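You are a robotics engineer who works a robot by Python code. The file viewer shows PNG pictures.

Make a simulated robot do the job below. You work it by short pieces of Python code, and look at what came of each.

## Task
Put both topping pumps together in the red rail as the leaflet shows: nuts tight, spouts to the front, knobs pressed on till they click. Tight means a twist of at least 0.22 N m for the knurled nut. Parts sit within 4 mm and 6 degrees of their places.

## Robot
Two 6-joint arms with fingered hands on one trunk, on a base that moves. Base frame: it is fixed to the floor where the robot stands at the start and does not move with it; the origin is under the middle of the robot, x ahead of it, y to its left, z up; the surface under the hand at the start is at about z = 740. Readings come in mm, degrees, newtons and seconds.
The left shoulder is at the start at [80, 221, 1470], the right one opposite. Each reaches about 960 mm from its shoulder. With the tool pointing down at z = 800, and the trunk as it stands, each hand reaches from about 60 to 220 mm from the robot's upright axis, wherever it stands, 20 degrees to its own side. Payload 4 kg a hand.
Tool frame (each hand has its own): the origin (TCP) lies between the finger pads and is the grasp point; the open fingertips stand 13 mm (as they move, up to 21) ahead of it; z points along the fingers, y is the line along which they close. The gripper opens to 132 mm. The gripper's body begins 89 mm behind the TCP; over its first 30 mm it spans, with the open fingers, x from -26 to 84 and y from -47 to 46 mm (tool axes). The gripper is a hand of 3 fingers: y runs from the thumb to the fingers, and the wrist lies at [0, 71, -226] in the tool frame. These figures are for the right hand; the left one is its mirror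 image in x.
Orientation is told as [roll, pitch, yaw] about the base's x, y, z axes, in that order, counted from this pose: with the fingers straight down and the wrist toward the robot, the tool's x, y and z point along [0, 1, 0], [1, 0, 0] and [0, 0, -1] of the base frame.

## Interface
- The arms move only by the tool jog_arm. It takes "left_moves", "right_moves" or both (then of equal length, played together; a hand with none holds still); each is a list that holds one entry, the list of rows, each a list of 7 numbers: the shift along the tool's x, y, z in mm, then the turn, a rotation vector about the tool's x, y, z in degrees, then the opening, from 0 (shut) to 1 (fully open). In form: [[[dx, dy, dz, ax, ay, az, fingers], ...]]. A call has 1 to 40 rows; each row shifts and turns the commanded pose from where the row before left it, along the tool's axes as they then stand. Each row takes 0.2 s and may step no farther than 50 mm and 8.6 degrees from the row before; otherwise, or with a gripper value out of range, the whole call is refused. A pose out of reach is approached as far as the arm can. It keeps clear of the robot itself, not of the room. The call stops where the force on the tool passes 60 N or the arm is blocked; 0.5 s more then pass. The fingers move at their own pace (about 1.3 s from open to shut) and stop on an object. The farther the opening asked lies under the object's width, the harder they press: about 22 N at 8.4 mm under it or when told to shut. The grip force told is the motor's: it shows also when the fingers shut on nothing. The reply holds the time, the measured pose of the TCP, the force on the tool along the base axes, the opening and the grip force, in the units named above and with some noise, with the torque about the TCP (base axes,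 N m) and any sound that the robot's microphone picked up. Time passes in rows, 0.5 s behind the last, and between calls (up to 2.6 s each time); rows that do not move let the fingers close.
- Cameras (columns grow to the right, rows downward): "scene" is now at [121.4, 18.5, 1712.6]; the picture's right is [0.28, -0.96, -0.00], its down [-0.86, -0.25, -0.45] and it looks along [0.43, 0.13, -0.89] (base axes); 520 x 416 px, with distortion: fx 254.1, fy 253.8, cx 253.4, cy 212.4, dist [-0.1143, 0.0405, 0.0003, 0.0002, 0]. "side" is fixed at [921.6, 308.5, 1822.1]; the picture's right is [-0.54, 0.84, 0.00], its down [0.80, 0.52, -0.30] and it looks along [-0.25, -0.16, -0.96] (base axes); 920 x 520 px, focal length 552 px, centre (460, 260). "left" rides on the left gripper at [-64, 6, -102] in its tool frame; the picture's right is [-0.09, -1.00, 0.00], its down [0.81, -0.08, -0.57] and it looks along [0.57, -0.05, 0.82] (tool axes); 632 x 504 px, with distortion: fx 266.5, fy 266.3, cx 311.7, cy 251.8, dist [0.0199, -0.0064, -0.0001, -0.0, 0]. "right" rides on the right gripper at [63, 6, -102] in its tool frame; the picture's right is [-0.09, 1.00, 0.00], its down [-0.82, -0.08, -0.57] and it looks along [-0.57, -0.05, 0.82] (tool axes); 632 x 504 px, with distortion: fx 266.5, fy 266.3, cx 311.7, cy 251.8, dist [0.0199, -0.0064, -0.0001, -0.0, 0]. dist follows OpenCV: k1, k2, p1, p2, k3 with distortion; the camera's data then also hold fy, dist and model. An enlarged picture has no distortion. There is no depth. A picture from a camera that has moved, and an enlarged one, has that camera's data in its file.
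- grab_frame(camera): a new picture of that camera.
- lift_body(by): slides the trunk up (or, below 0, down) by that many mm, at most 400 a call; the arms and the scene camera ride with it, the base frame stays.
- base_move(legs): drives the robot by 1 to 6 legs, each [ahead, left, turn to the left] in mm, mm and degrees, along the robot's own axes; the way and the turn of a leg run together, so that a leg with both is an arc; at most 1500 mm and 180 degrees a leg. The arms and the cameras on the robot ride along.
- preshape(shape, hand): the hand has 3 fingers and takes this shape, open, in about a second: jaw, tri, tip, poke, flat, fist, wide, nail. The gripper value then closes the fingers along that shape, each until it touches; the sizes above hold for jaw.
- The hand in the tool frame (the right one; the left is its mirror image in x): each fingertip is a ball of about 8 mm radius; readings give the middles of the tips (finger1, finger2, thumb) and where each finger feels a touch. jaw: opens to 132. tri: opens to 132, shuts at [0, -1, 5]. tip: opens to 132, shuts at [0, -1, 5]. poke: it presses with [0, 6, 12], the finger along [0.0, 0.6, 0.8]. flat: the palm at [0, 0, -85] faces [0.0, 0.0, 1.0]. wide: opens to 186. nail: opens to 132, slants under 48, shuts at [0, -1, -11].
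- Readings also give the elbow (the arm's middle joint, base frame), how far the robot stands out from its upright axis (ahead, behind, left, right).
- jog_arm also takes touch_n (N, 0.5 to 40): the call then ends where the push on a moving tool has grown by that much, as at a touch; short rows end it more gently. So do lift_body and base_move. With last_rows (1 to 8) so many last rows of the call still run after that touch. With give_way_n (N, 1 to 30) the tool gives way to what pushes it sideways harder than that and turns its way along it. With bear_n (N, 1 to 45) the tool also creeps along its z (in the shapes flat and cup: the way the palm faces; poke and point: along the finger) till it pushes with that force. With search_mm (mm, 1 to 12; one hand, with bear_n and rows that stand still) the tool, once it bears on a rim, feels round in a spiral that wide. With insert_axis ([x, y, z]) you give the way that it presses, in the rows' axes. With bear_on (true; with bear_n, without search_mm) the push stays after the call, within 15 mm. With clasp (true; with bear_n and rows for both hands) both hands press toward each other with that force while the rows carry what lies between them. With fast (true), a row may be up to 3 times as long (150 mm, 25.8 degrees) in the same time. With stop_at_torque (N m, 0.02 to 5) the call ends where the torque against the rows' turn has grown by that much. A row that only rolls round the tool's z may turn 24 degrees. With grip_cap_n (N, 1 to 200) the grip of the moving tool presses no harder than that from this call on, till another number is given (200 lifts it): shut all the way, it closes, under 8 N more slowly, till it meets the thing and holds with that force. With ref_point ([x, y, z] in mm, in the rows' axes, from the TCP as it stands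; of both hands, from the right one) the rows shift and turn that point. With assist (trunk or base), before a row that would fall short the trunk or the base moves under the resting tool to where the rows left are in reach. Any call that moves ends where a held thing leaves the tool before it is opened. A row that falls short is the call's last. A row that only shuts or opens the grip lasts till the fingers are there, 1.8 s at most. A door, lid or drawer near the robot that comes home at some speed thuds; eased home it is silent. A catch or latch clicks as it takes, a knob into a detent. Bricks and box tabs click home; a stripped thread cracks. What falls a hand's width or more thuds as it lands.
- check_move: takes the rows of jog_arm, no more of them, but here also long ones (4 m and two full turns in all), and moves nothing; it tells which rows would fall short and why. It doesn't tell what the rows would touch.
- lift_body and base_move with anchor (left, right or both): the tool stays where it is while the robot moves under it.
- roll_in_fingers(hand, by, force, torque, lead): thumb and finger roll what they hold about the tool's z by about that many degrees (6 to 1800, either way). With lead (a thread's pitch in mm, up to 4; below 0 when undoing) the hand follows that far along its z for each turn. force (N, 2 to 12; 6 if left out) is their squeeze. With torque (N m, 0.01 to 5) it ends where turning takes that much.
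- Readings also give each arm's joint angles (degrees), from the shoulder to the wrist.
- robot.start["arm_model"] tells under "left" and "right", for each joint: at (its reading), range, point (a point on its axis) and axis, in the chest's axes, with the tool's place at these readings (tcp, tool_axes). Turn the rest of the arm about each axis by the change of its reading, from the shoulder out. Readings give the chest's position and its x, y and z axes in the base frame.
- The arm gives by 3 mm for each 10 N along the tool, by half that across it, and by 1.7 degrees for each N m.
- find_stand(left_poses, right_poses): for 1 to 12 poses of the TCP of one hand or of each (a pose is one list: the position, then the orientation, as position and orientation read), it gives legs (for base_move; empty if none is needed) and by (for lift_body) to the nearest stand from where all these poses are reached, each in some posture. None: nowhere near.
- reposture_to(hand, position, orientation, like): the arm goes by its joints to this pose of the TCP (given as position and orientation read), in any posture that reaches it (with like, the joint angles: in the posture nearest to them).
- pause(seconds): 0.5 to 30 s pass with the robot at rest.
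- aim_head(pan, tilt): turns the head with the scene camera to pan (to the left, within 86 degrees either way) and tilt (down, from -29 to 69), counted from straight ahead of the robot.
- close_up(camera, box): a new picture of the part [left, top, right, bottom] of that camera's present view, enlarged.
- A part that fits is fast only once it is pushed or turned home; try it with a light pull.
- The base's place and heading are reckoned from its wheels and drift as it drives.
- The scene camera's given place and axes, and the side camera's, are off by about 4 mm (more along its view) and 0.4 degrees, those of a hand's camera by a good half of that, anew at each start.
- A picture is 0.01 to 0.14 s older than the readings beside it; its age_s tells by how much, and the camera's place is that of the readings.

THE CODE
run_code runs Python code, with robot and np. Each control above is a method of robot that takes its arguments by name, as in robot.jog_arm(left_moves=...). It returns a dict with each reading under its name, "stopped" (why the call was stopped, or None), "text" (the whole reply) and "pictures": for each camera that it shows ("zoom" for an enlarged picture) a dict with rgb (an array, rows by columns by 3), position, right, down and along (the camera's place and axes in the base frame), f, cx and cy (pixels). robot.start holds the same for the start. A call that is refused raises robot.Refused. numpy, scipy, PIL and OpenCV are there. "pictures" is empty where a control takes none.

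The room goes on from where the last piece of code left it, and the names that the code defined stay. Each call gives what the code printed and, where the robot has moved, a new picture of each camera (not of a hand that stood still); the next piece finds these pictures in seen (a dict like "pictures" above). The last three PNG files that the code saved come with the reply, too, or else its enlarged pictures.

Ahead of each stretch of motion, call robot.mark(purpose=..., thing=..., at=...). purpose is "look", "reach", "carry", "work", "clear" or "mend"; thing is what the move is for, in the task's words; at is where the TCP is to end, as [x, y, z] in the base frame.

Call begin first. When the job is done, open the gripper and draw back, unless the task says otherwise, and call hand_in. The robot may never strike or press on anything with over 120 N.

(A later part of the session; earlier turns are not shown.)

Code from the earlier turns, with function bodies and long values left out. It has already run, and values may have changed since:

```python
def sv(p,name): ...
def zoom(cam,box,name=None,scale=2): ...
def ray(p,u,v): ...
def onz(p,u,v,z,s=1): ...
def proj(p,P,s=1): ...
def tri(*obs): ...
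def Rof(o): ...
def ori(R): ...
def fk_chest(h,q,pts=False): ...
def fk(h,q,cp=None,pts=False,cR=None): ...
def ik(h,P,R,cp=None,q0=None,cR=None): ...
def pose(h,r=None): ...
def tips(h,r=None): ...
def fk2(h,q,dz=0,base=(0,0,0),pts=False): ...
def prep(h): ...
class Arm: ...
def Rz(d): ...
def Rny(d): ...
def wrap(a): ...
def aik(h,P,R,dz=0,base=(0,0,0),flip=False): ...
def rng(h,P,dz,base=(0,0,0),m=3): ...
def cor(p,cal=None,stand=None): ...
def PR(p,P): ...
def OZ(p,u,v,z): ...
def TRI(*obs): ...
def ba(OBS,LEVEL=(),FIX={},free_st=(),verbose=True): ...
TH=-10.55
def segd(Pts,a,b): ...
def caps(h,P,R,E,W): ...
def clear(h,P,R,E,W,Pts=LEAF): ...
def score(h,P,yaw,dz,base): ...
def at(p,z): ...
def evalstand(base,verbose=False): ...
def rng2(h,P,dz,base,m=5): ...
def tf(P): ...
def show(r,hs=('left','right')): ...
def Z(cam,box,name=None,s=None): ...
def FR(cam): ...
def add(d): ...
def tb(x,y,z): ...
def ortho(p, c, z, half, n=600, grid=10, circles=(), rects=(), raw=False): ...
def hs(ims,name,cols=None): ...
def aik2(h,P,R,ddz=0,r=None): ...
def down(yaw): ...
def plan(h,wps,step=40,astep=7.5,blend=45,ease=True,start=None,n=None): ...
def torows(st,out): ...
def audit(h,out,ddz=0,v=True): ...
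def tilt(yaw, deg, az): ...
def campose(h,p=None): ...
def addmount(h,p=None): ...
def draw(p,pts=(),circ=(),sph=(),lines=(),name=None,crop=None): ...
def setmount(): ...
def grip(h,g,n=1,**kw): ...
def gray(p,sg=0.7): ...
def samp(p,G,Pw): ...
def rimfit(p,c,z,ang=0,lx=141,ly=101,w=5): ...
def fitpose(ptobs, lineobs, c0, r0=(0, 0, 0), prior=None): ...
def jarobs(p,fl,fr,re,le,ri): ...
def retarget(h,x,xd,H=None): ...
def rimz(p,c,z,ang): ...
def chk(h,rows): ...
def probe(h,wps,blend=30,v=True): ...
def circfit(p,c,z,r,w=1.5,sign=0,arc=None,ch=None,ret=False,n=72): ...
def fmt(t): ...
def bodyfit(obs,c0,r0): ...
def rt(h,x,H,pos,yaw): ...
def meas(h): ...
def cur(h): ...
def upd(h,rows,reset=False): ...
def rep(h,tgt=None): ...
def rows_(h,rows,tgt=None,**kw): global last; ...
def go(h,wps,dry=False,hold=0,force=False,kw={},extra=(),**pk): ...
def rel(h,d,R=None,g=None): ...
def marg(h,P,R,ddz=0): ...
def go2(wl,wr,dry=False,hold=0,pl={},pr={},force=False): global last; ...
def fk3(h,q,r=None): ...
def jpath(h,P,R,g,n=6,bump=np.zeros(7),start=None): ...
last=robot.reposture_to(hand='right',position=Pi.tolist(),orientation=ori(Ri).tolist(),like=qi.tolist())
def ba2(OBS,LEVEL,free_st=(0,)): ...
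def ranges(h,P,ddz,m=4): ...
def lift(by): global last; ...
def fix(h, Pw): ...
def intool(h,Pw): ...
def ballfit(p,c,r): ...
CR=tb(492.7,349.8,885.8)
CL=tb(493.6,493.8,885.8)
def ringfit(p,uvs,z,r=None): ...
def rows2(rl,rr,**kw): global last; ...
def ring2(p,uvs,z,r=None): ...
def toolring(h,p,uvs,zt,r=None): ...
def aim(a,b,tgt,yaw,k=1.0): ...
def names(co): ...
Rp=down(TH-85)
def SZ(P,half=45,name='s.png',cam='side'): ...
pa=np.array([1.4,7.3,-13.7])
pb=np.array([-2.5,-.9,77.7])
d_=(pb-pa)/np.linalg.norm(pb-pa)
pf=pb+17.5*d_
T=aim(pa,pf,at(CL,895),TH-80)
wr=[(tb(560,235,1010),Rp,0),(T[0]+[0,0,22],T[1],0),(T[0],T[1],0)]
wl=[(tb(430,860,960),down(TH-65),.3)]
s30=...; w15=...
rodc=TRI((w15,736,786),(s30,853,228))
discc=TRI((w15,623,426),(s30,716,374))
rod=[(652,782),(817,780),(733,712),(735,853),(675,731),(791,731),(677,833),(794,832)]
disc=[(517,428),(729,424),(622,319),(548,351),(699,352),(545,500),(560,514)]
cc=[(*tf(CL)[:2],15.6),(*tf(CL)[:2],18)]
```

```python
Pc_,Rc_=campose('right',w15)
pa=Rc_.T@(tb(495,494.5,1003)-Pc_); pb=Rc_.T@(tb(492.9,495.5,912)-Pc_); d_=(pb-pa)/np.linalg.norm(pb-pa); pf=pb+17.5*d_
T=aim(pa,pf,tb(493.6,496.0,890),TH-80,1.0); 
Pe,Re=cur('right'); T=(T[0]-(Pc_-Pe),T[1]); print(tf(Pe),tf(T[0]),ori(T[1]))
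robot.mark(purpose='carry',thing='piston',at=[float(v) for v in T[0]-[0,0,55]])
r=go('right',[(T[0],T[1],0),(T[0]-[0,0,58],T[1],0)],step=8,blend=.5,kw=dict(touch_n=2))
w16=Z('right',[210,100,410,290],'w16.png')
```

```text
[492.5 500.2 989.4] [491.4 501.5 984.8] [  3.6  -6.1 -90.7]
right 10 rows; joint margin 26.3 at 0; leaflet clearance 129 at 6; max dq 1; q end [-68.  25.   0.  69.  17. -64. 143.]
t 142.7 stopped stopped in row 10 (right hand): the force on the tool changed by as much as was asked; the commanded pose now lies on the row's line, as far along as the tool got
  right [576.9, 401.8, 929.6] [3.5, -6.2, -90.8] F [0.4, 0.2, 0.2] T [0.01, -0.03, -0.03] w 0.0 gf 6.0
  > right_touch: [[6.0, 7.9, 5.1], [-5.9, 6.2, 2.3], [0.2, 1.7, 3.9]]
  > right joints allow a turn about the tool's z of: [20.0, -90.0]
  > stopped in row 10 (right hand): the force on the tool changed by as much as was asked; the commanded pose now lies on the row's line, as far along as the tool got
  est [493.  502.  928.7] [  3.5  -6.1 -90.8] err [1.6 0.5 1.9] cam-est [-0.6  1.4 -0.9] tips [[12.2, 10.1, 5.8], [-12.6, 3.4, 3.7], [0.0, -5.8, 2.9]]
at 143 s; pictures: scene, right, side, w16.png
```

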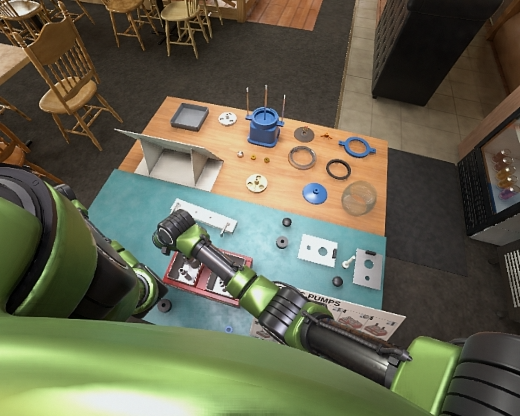

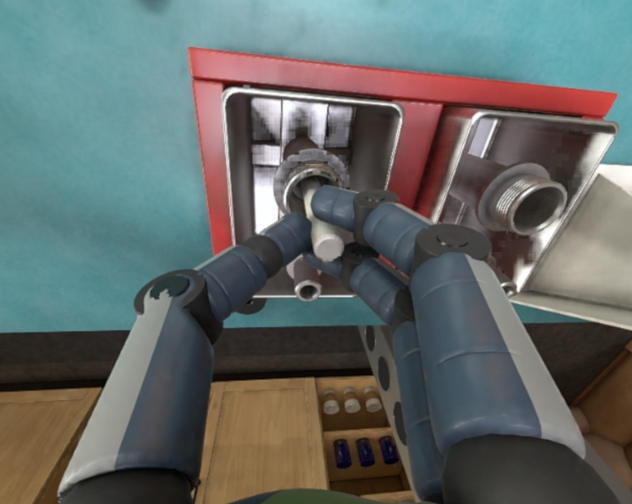

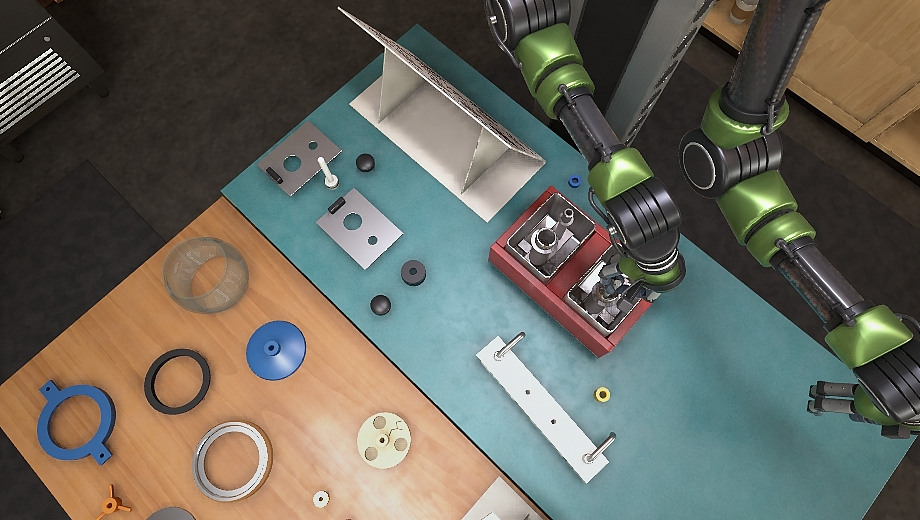

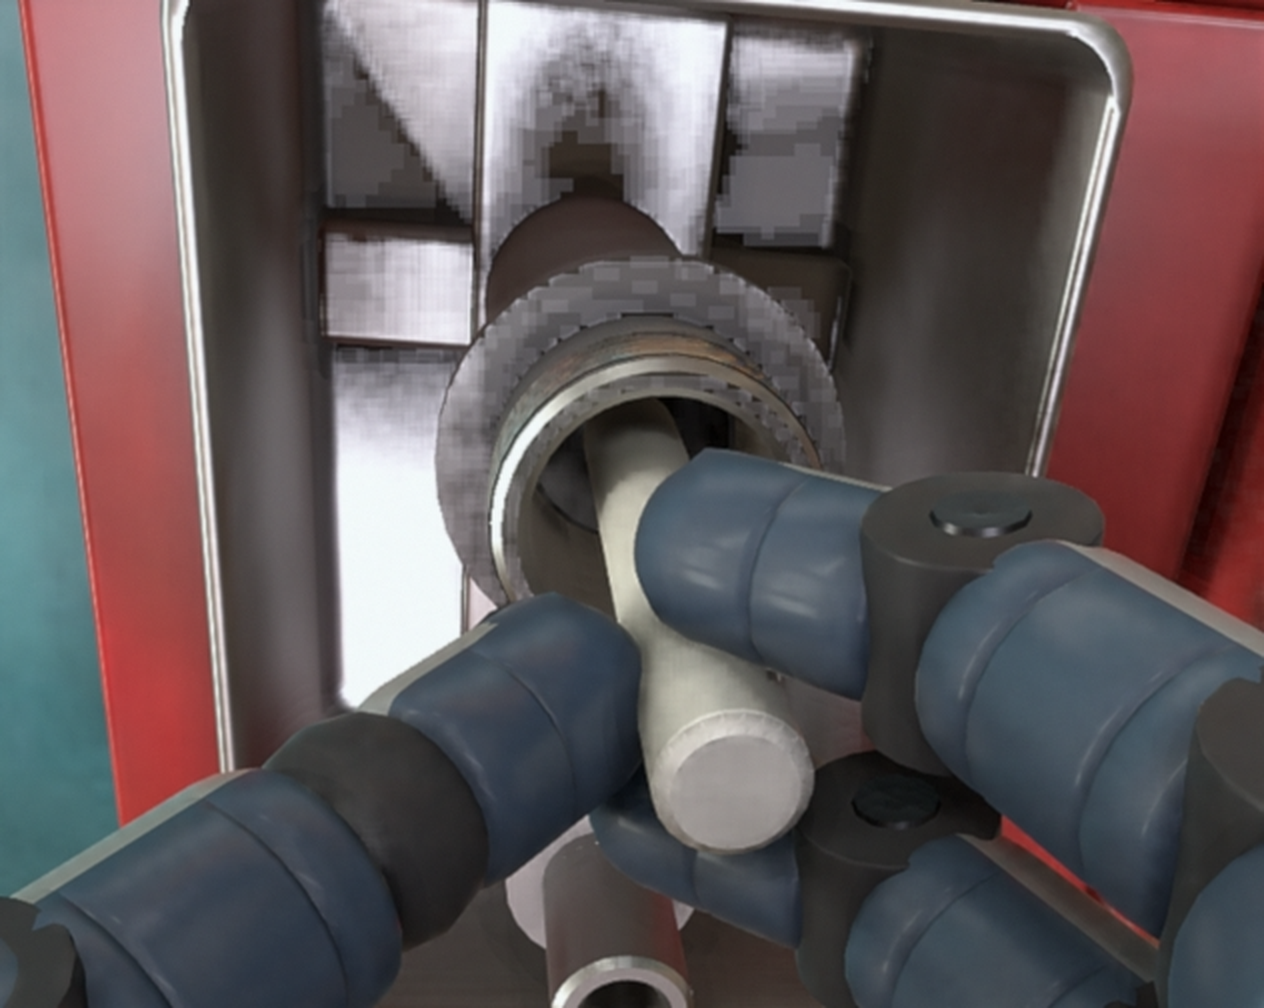

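```python
Pa,Ra=cur('right')
Hp=tb(660,-80,878)-Rp@np.array([0,-1,0])
wp=[(at(Pa,990),Ra,.27),(tb(600,300,985),Rp,.33),(tb(665,60,930),Rp,.33),(at(Hp,905),Rp,.33),(Hp,Rp,.33)]
if go('right',wp,dry=True,step=45):
    robot.mark(purpose='clear',thing='piston',at=[float(v) for v in at(Pa,990)])
    grip('right',.25)
    robot.mark(purpose='reach',thing='second piston',at=[float(v) for v in Hp])
    r=go('right',wp,step=45,blend=28)
    w17=Z('right',[210,100,410,290],'w17.png')
    s31=SZ(tb(660,-80,800),40,'s31.png')
    s32=SZ(at(CL,900),40,'s32.png')
```

```text
right 17 rows; joint margin 7.8 at 15; leaflet clearance 69 at 16; max dq 9; q end [  16.    3.    0.   90.   39. -105.   75.]
t 144.1 stopped None
  right [576.8, 401.4, 929.4] [3.5, -6.2, -90.8] F [-1.1, 0.9, 0.4] T [-0.03, -0.02, 0.02] w 33.9 gf 0.2
  > right joints allow a turn about the tool's z of: [20.0, -90.0]
  est [493.  501.9 928.7] [  3.5  -6.1 -90.8]  cam-est [-0.6  1.1 -1. ] tips [[11.8, 25.8, 5.0], [-11.7, 27.9, 6.3], [0.0, -25.5, 4.2]]
right 18 rows; joint margin 7.8 at 15; leaflet clearance 69 at 17; max dq 8; q end [  16.    3.    0.   90.   39. -105.   75.]
t 148.3 stopped None
  right [635.0, -199.7, 879.0] [0.3, 0.1, -95.4] F [-0.1, -0.6, 0.1] T [0.01, -0.02, -0.02] w 41.6 gf 0.1
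  > right joints allow a turn about the tool's z of: [90.0, -20.0]
  est [660.2 -80.1 878.7] [  0.2   0.1 -95.5] err [0.1 0.9 0.7] cam-est [-0.6  0.7  0.3] tips [[12.3, 29.7, 4.3], [-11.6, 28.9, 4.4], [-0.4, -29.9, 3.8]]
at 148 s; pictures: scene, right, side, w17.png, s31.png, s32.png
```

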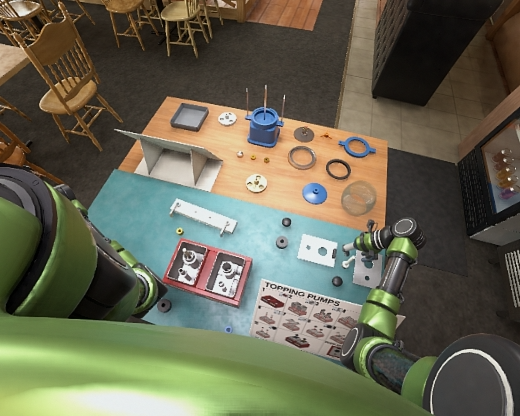

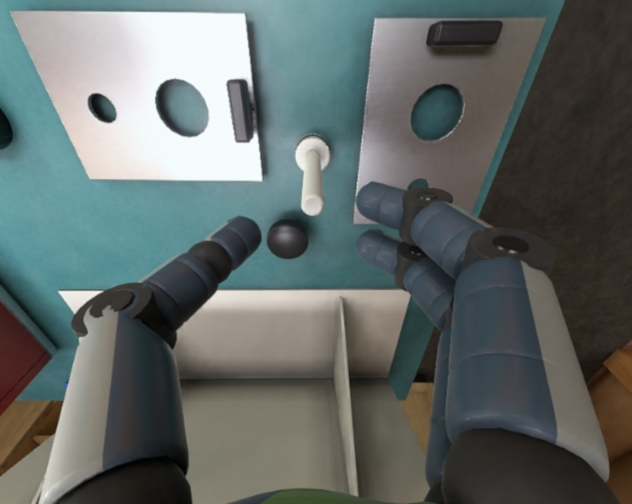

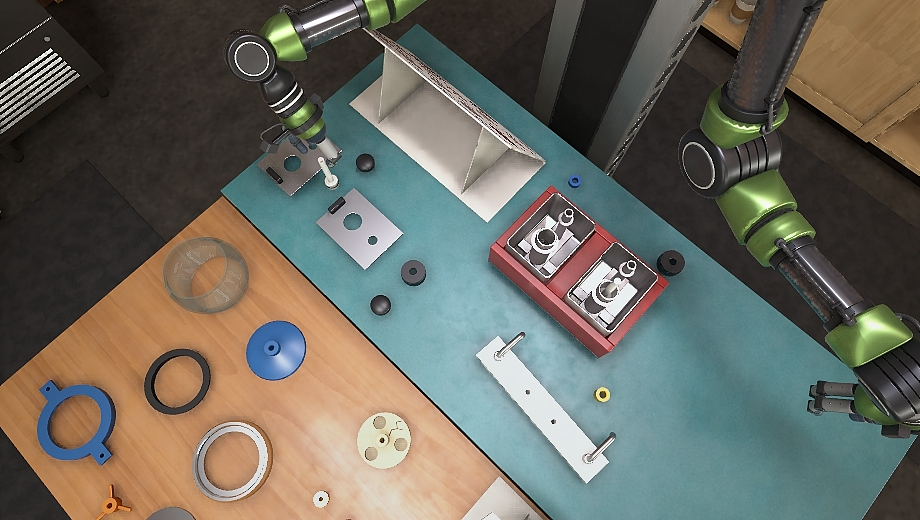

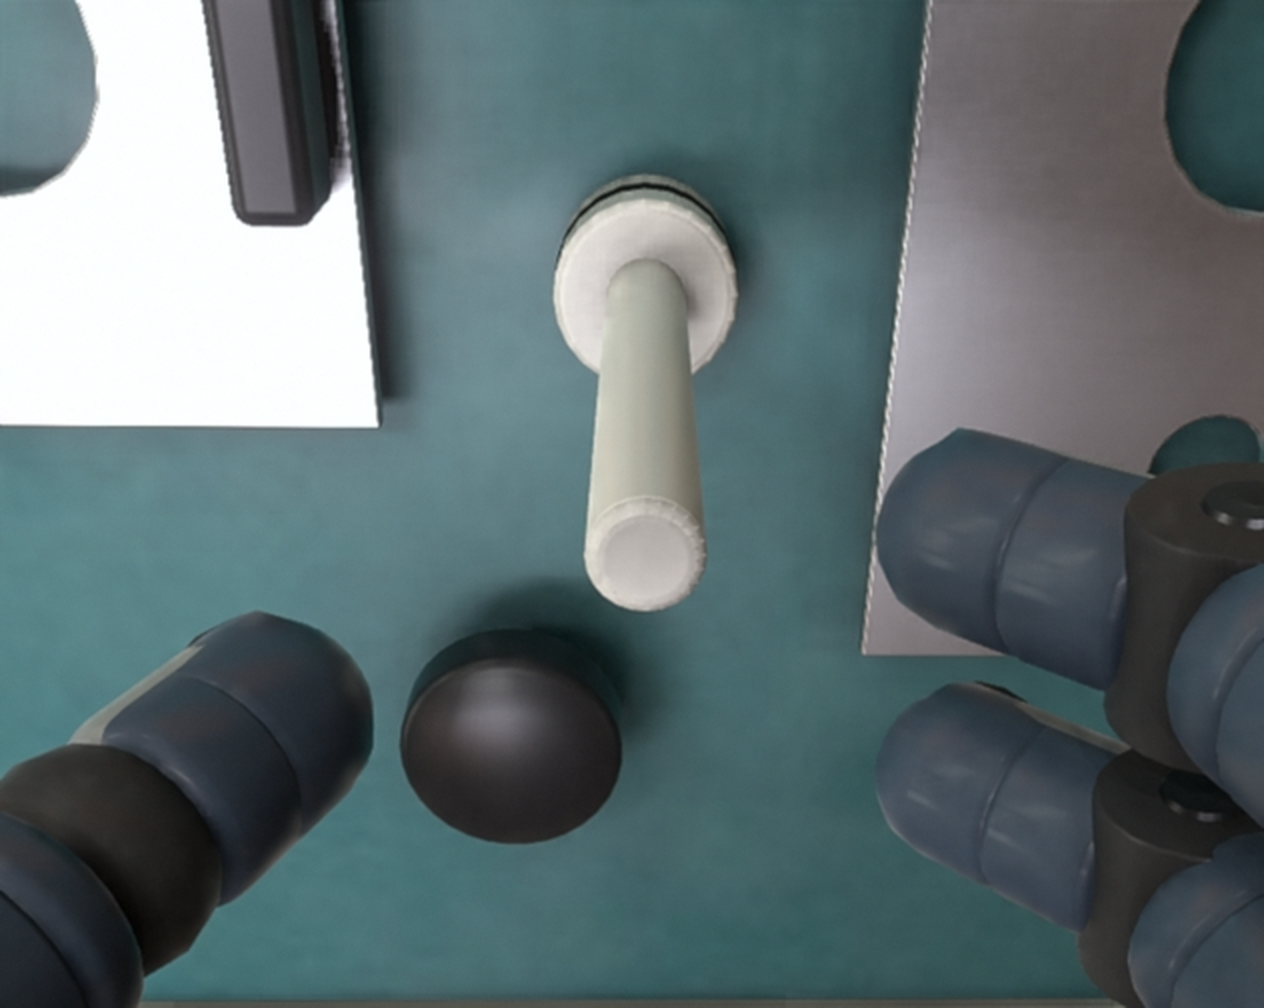

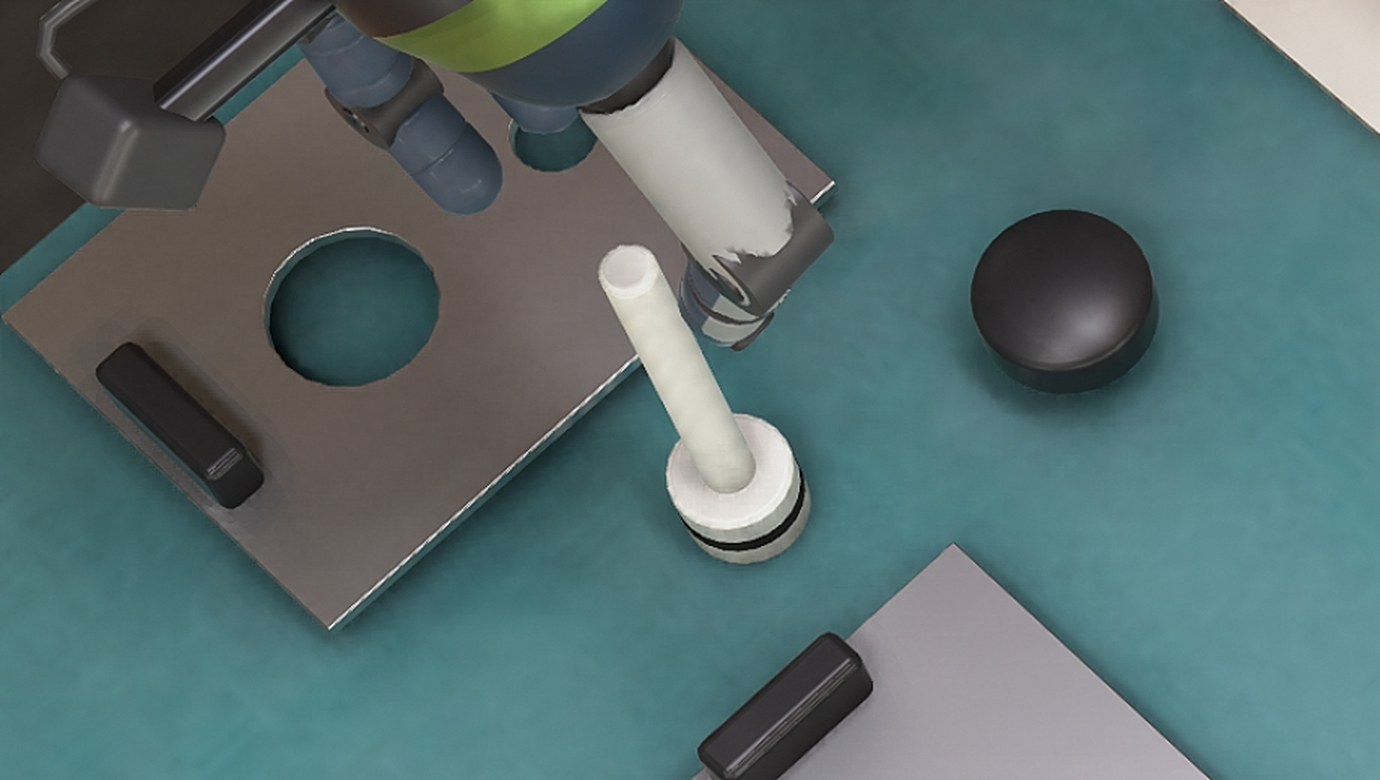

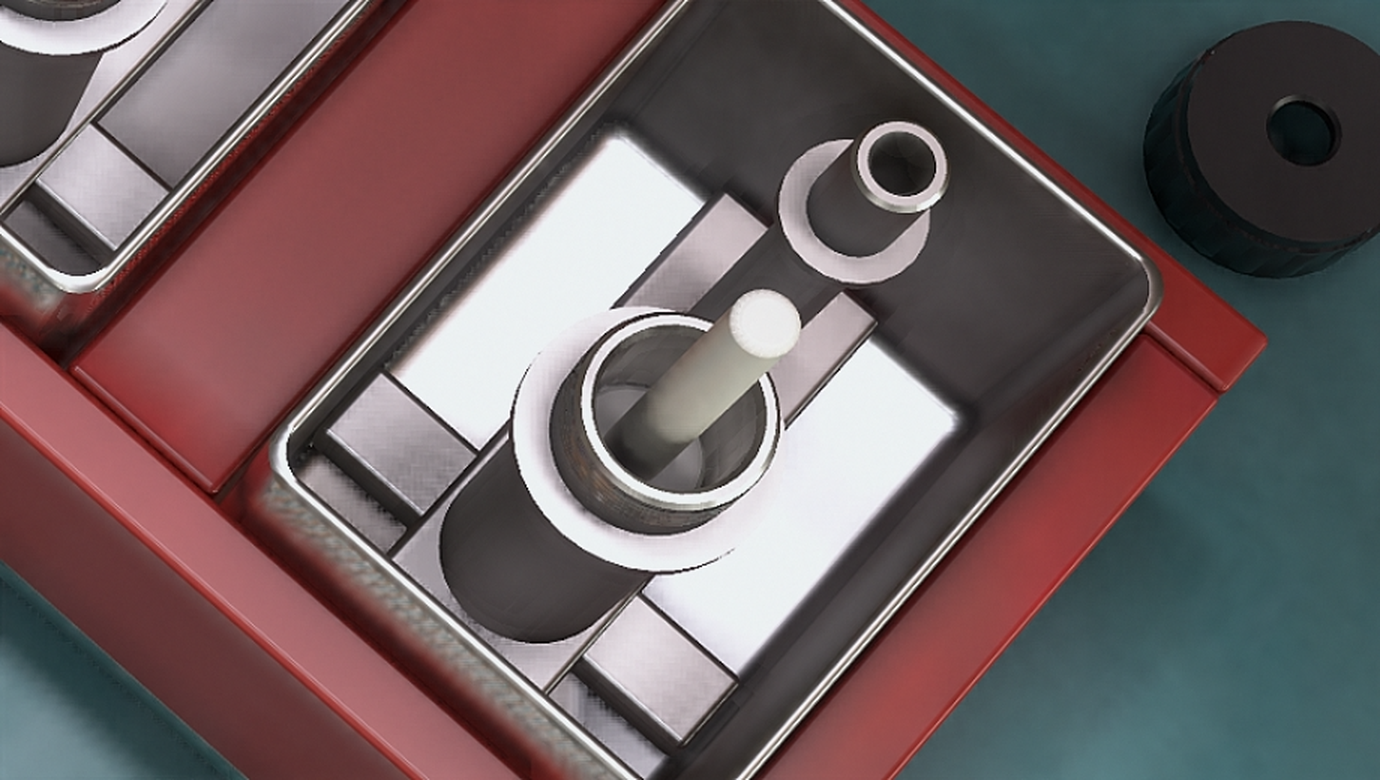

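```python
rod=[(585,554),(707,553),(646,496),(646,611),(603,513),(690,513),(603,594),(690,594)]
disc=[(553,290),(737,290),(645,198),(579,226),(713,226),(580,357),(710,358)]
print(ringfit(w17,rod,850.3),ringfit(w17,disc,758.5))
print(tf(TRI((w17,647,557),(s31,628,268))[0]),tf(TRI((w17,645,291),(s31,733,471))[0]))
wA=Z('right',[0,0,280,200],'wA.png'); wB=Z('right',[330,0,570,240],'wB.png')
print('rod top L',tf(OZ(s32,765,322,943)))
```

```text
[660.8 -81.3   6.1] [661.1 -81.3  13.9]
[660.7 -81.6 851.7] [660.8 -81.4 759. ]
rod top L [493.  493.3 943. ]
at 148 s; pictures: wA.png, wB.png
```

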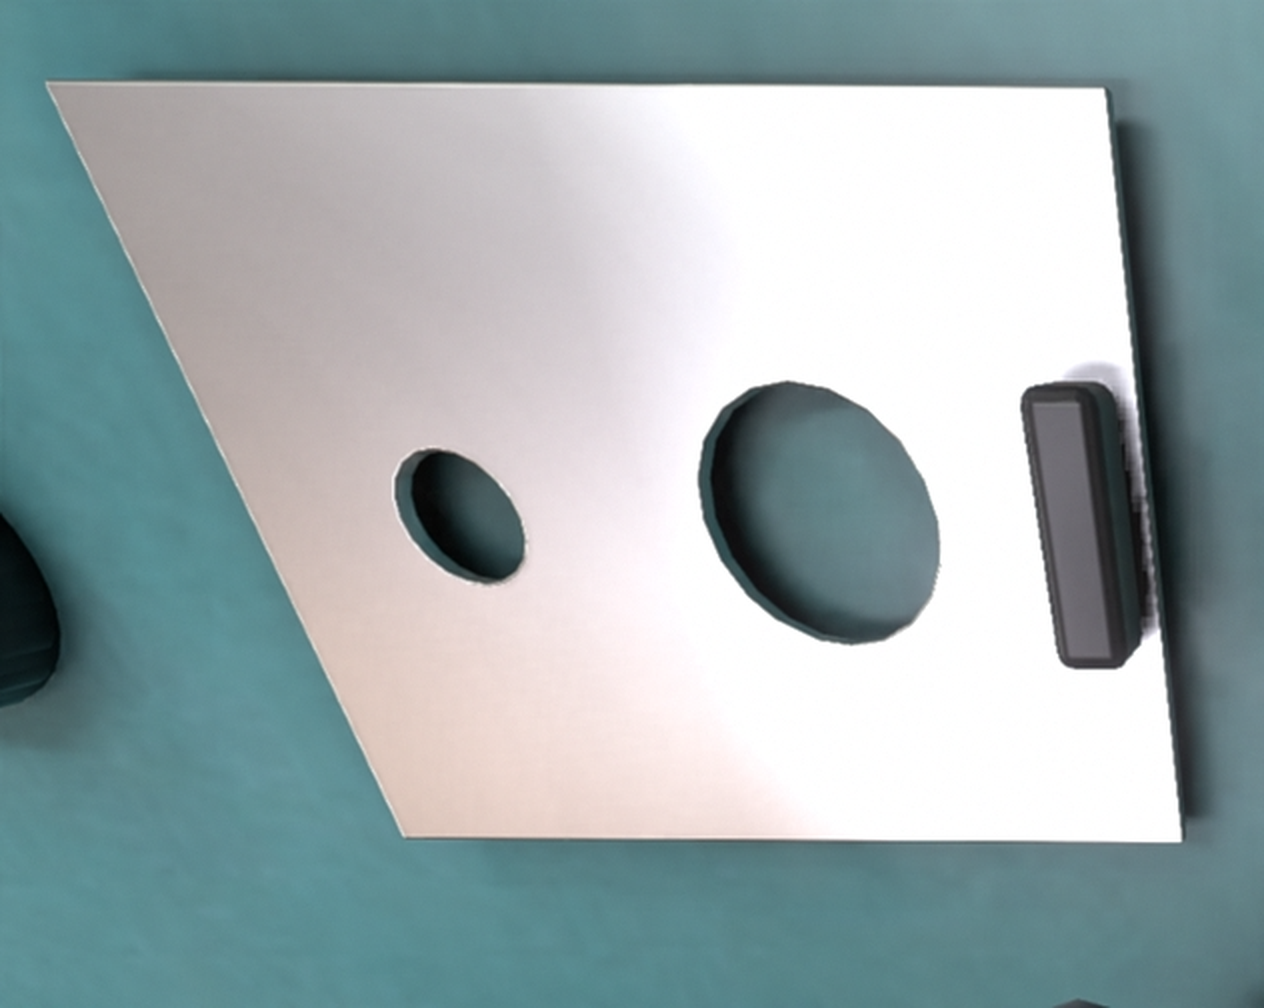

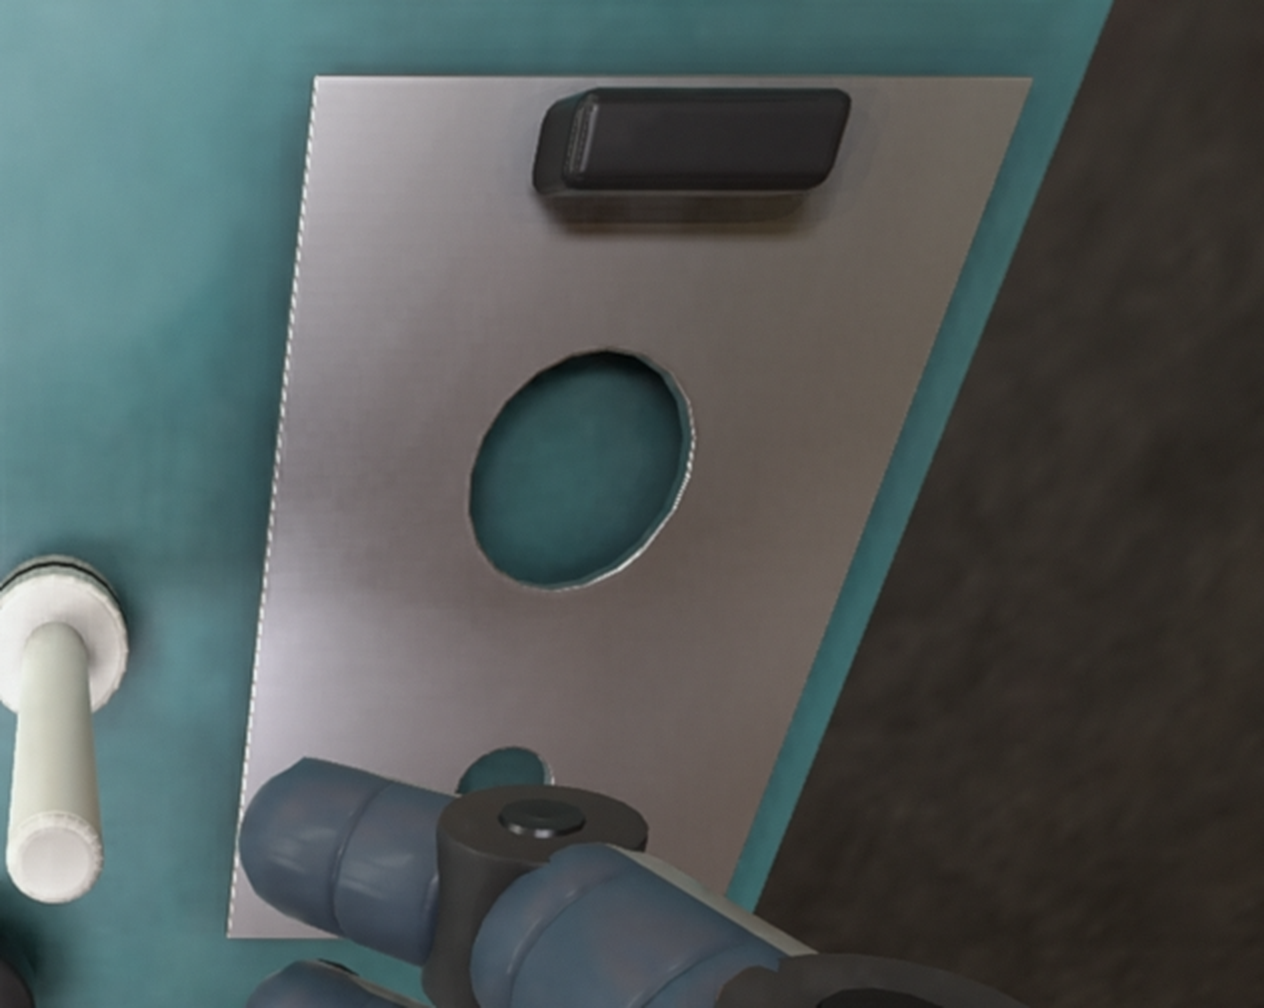

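```python
Pg=fix('right',tb(660.9,-81.3,838))-Rp@np.array([0,4.0,0])
robot.mark(purpose='reach',thing='second piston',at=[float(v) for v in Pg])
r=go('right',[(at(Pg,860),Rp,.28),(Pg,Rp,.17)],step=15)
w18=Z('right',[210,130,410,320],'w18.png')
Pc_,Rc_=campose('right',w18)
ct=circfit(w18,tf(Pc_+Rc_@[0,4,-12.4]),850.3,6,2,0,arc=(110,250)); cd=circfit(w18,(661,-81.3),758.5,14,2,0,arc=(60,130))
draw(w18,circ=[(Pc_+Rc_@[0,4,-12.4],6),(Pc_+Rc_@[0,4,79.4],14)],name='w18.png')
```

```text
right 5 rows; joint margin 10.6 at 0; leaflet clearance 53 at 4; max dq 2; q end [  15.    4.    0.   82.   38. -100.   72.]
t 149.8 stopped None
  right [633.3, -198.3, 838.4] [-0.2, 0.0, -95.9] F [0.4, -0.1, -0.8] T [0.01, 0.02, -0.02] w 23.3 gf 0.0
  > right joints allow a turn about the tool's z of: [90.0, -30.0]
  est [660.6 -78.2 837.8] [ -0.1  -0.  -95.7] err [-0.6 -0.2  0.1] cam-est [-1.  -0.  -0.3] tips [[12.6, 18.4, 5.1], [-12.0, 19.0, 4.6], [-1.0, -19.8, 3.8]]
at 150 s; pictures: scene, right, side, w18.png
```

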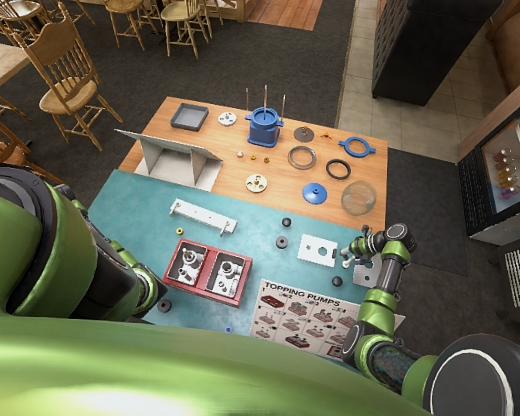

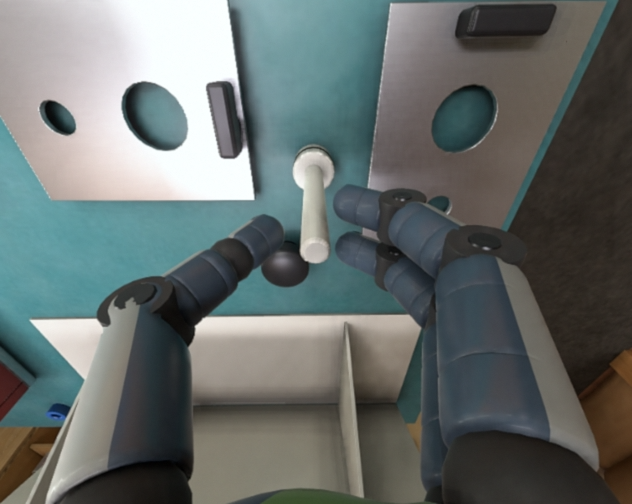

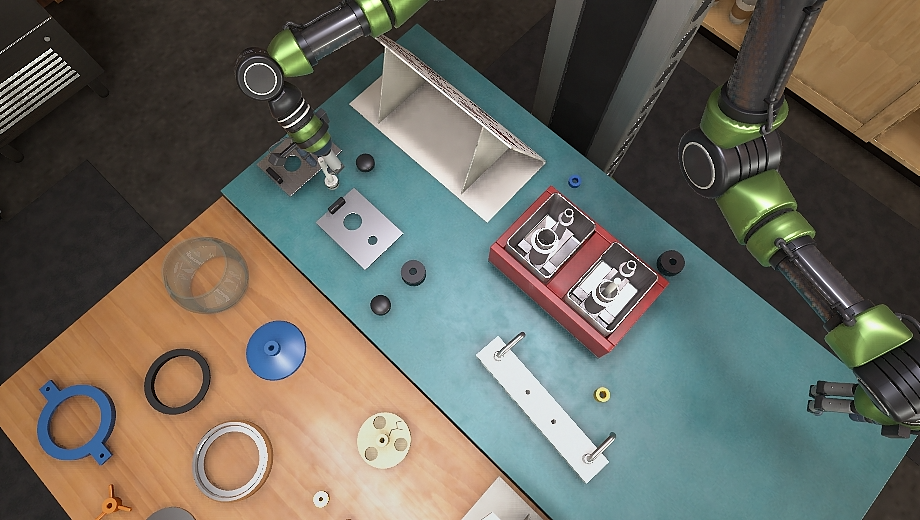

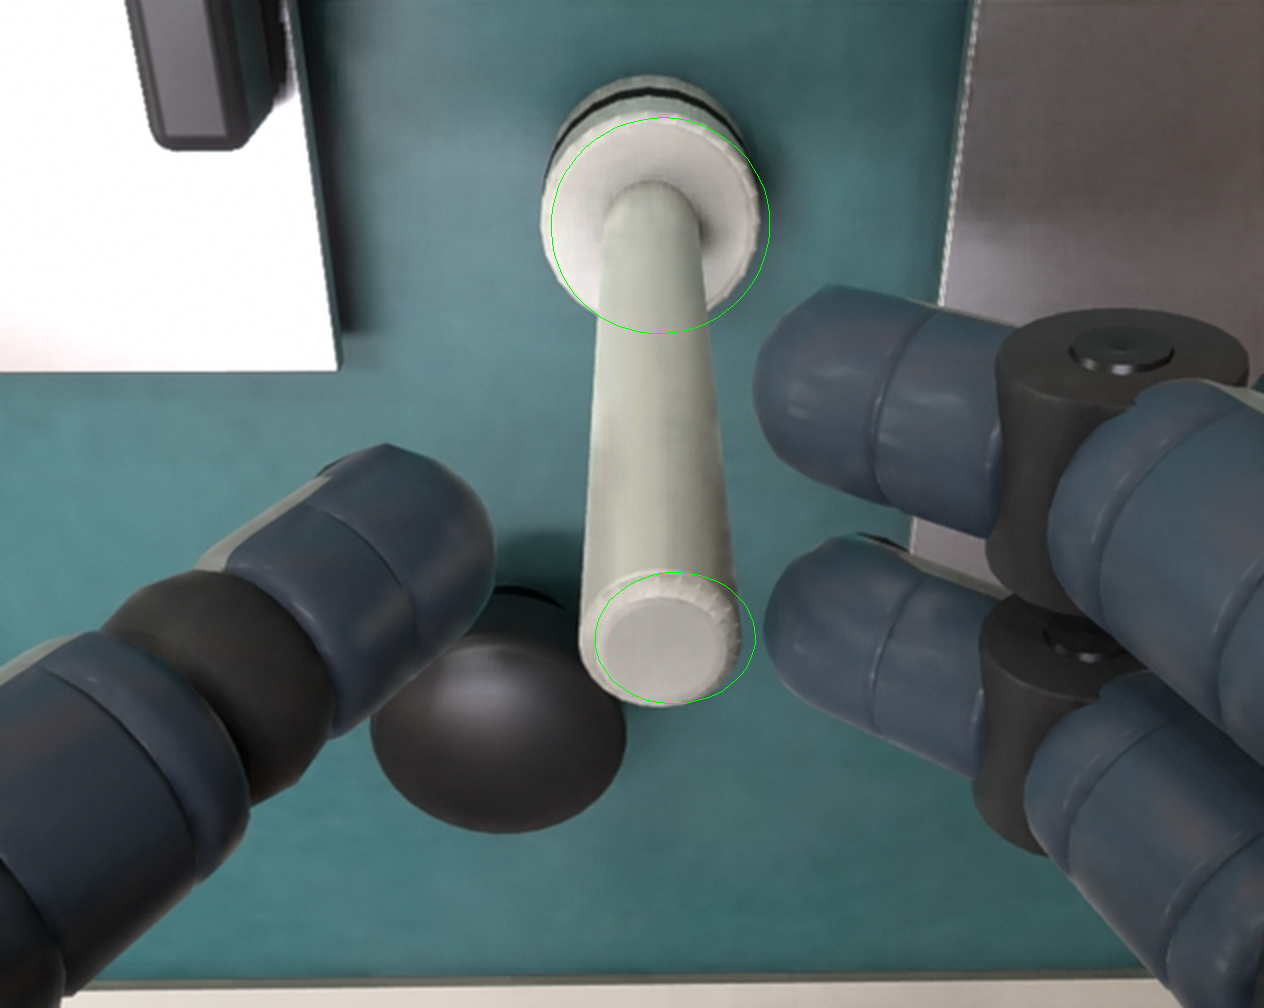

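```python
r=grip('right',0,grip_cap_n=5)
ok_=len(last.get('right_touch',[]) or [])==3 and all(t is not None for t in last['right_touch'])
print(ok_)
if ok_:
    Pa,Ra=cur('right')
    robot.mark(purpose='carry',thing='second piston',at=[float(v) for v in at(CR,930)])
    r=go('right',[(at(Pa,880),Rp,0)],step=14)
w19=Z('right',[210,130,410,320],'w19.png')
```

```text
t 151.5 stopped None
  right [634.5, -198.7, 837.5] [-0.2, 0.0, -95.9] F [-0.1, -0.4, -0.9] T [0.0, 0.0, -0.01] w 2.8 gf 3.7
  > right_touch: [[6.1, 7.3, 4.2], [-5.3, 6.3, 5.3], [-0.1, -1.5, 3.8]]
  > right joints allow a turn about the tool's z of: [90.0, -30.0]
  est [660.3 -78.3 837.6] [ -0.1  -0.  -95.7]  cam-est [-1.1  0.2 -0.8] tips [[11.6, 11.8, 4.4], [-12.0, 7.9, 5.1], [-0.1, -8.9, 3.6]]
True
right 5 rows; joint margin 9.7 at 4; leaflet clearance 55 at 0; max dq 2; q end [  15.    3.    0.   90.   39. -105.   76.]
t 153.0 stopped None
  right [634.9, -199.8, 879.6] [-0.1, -0.1, -95.3] F [-0.1, -1.1, -0.5] T [-0.01, -0.03, 0.01] w 2.6 gf 3.2
  > right_touch: [[5.9, 8.1, 5.3], [-5.1, 6.0, 5.4], [0.9, -1.2, 3.4]]
  > right joints allow a turn about the tool's z of: [90.0, -20.0]
  est [660.3 -78.5 879.8] [ -0.   -0.  -95.5] err [ 0.  -0.1 -0.2] cam-est [-0.4  1.1 -0.7] tips [[11.6, 11.8, 4.4], [-12.0, 6.4, 3.8], [0.5, -8.1, 4.2]]
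at 153 s; pictures: scene, right, side, w19.png
```

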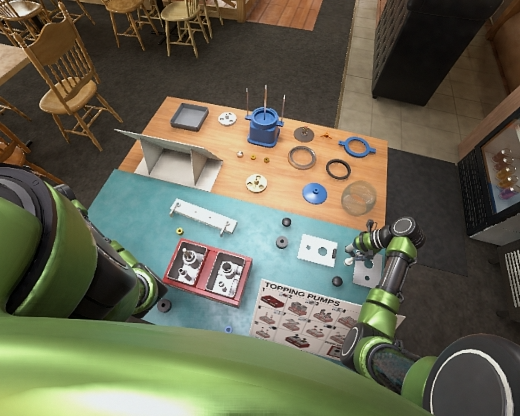

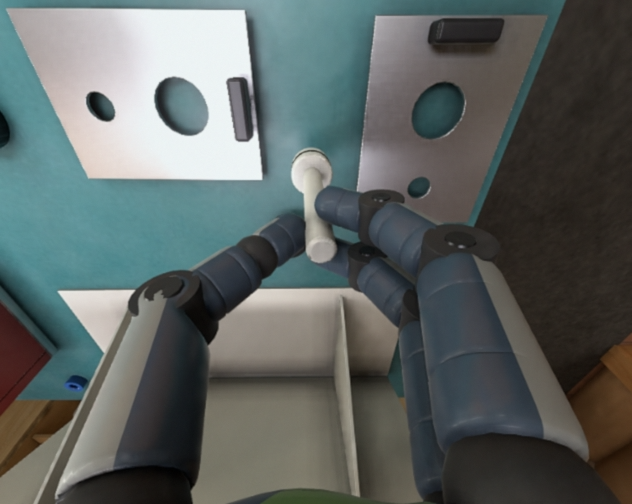

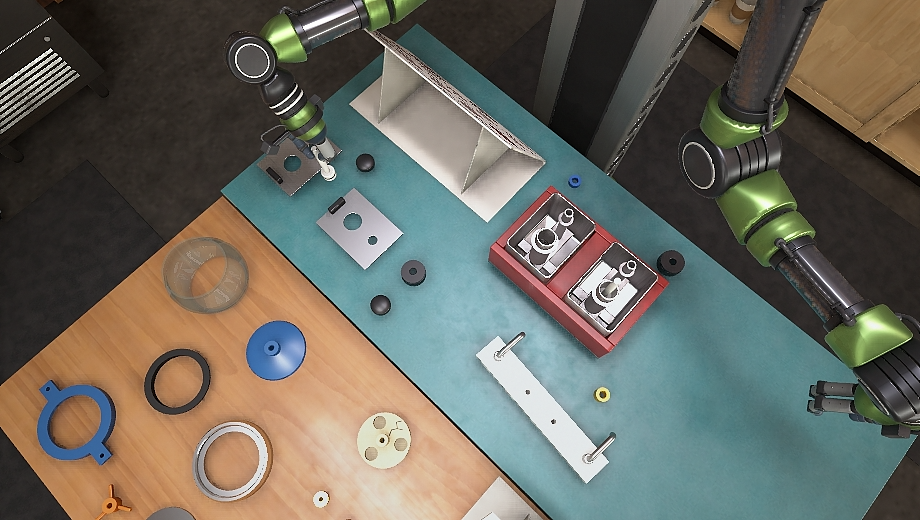

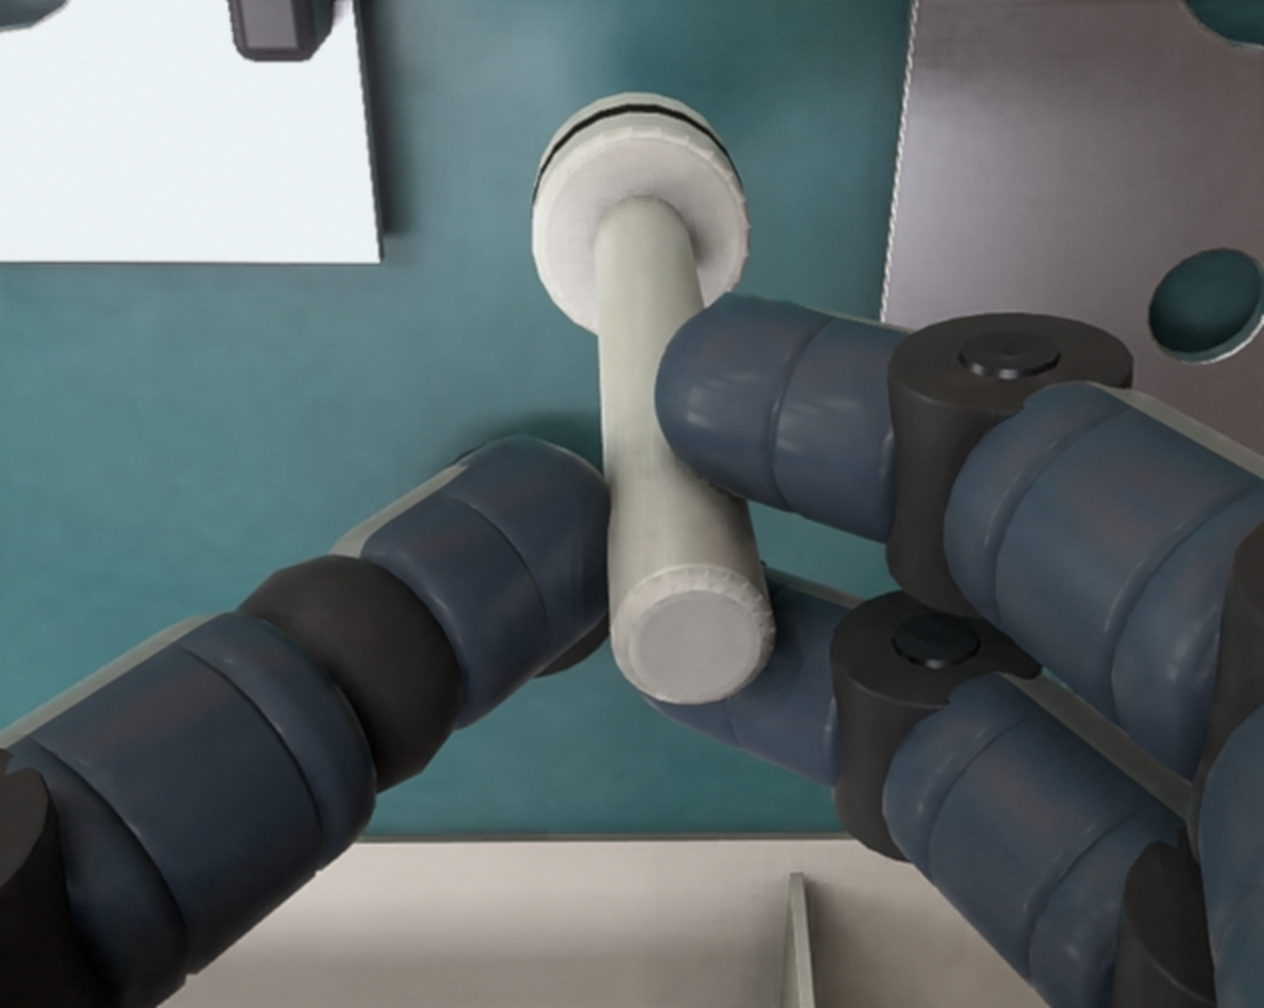

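```python
rod=[(611,633),(775,633),(692,564),(693,703),(634,583),(750,584),(635,683),(752,683)]
disc=[(532,234),(750,232),(641,125),(564,157),(720,159),(560,303),(725,300)]
pa,ra=toolring('right',w19,rod,-13.6); pb,rb=toolring('right',w19,disc,78.0); print(pa,ra,pb,rb)
d_=(pb-pa)/np.linalg.norm(pb-pa); pf=pb+17.5*d_
T=aim(pa,pf,at(CR,894),TH-80,1.2); print(tf(T[0]),ori(T[1]))
wr=[(tb(660,0,960),Rp,0),(tb(590,230,1012),T[1],0),(T[0]+[0,0,20],T[1],0),(T[0],T[1],0)]
if go('right',wr,dry=True):
    robot.mark(purpose='carry',thing='second piston',at=[float(v) for v in T[0]])
    r=go('right',wr)
    w20=Z('right',[210,100,410,290],'w20.png')
    s33=SZ(at(CR,900),40,'s33.png')
```

```text
[  1.1   5.4 -13.6] 6.16 [-0.1  1.5 78. ] 13.81
[490.6 355.1 989.3] [  0.9  -2.9 -90.6]
right 15 rows; joint margin 7.3 at 2; leaflet clearance 74 at 0; max dq 6; q end [-57.   5.   0. 107.  24. -83. 140.]
right 15 rows; joint margin 7.3 at 2; leaflet clearance 74 at 0; max dq 6; q end [-57.   5.   0. 107.  24. -83. 140.]
t 156.7 stopped None
  right [546.8, 258.4, 989.0] [1.0, -3.0, -90.6] F [-0.7, -0.5, -0.1] T [-0.01, 0.03, -0.02] w 1.5 gf 3.8
  > right_touch: [[7.1, 8.0, 5.4], [-4.3, 6.2, 4.7], [1.1, -1.9, 3.7]]
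  > right joints allow a turn about the tool's z of: [30.0, -60.0]
  est [489.6 354.6 989.6] [  1.   -3.  -90.6] err [-0.9 -0.5  0.2] cam-est [-1.4  0.   0.8] tips [[11.6, 10.7, 5.4], [-12.3, 6.0, 4.8], [0.5, -8.1, 4.2]]
at 157 s; pictures: scene, right, side, w20.png, s33.png
```

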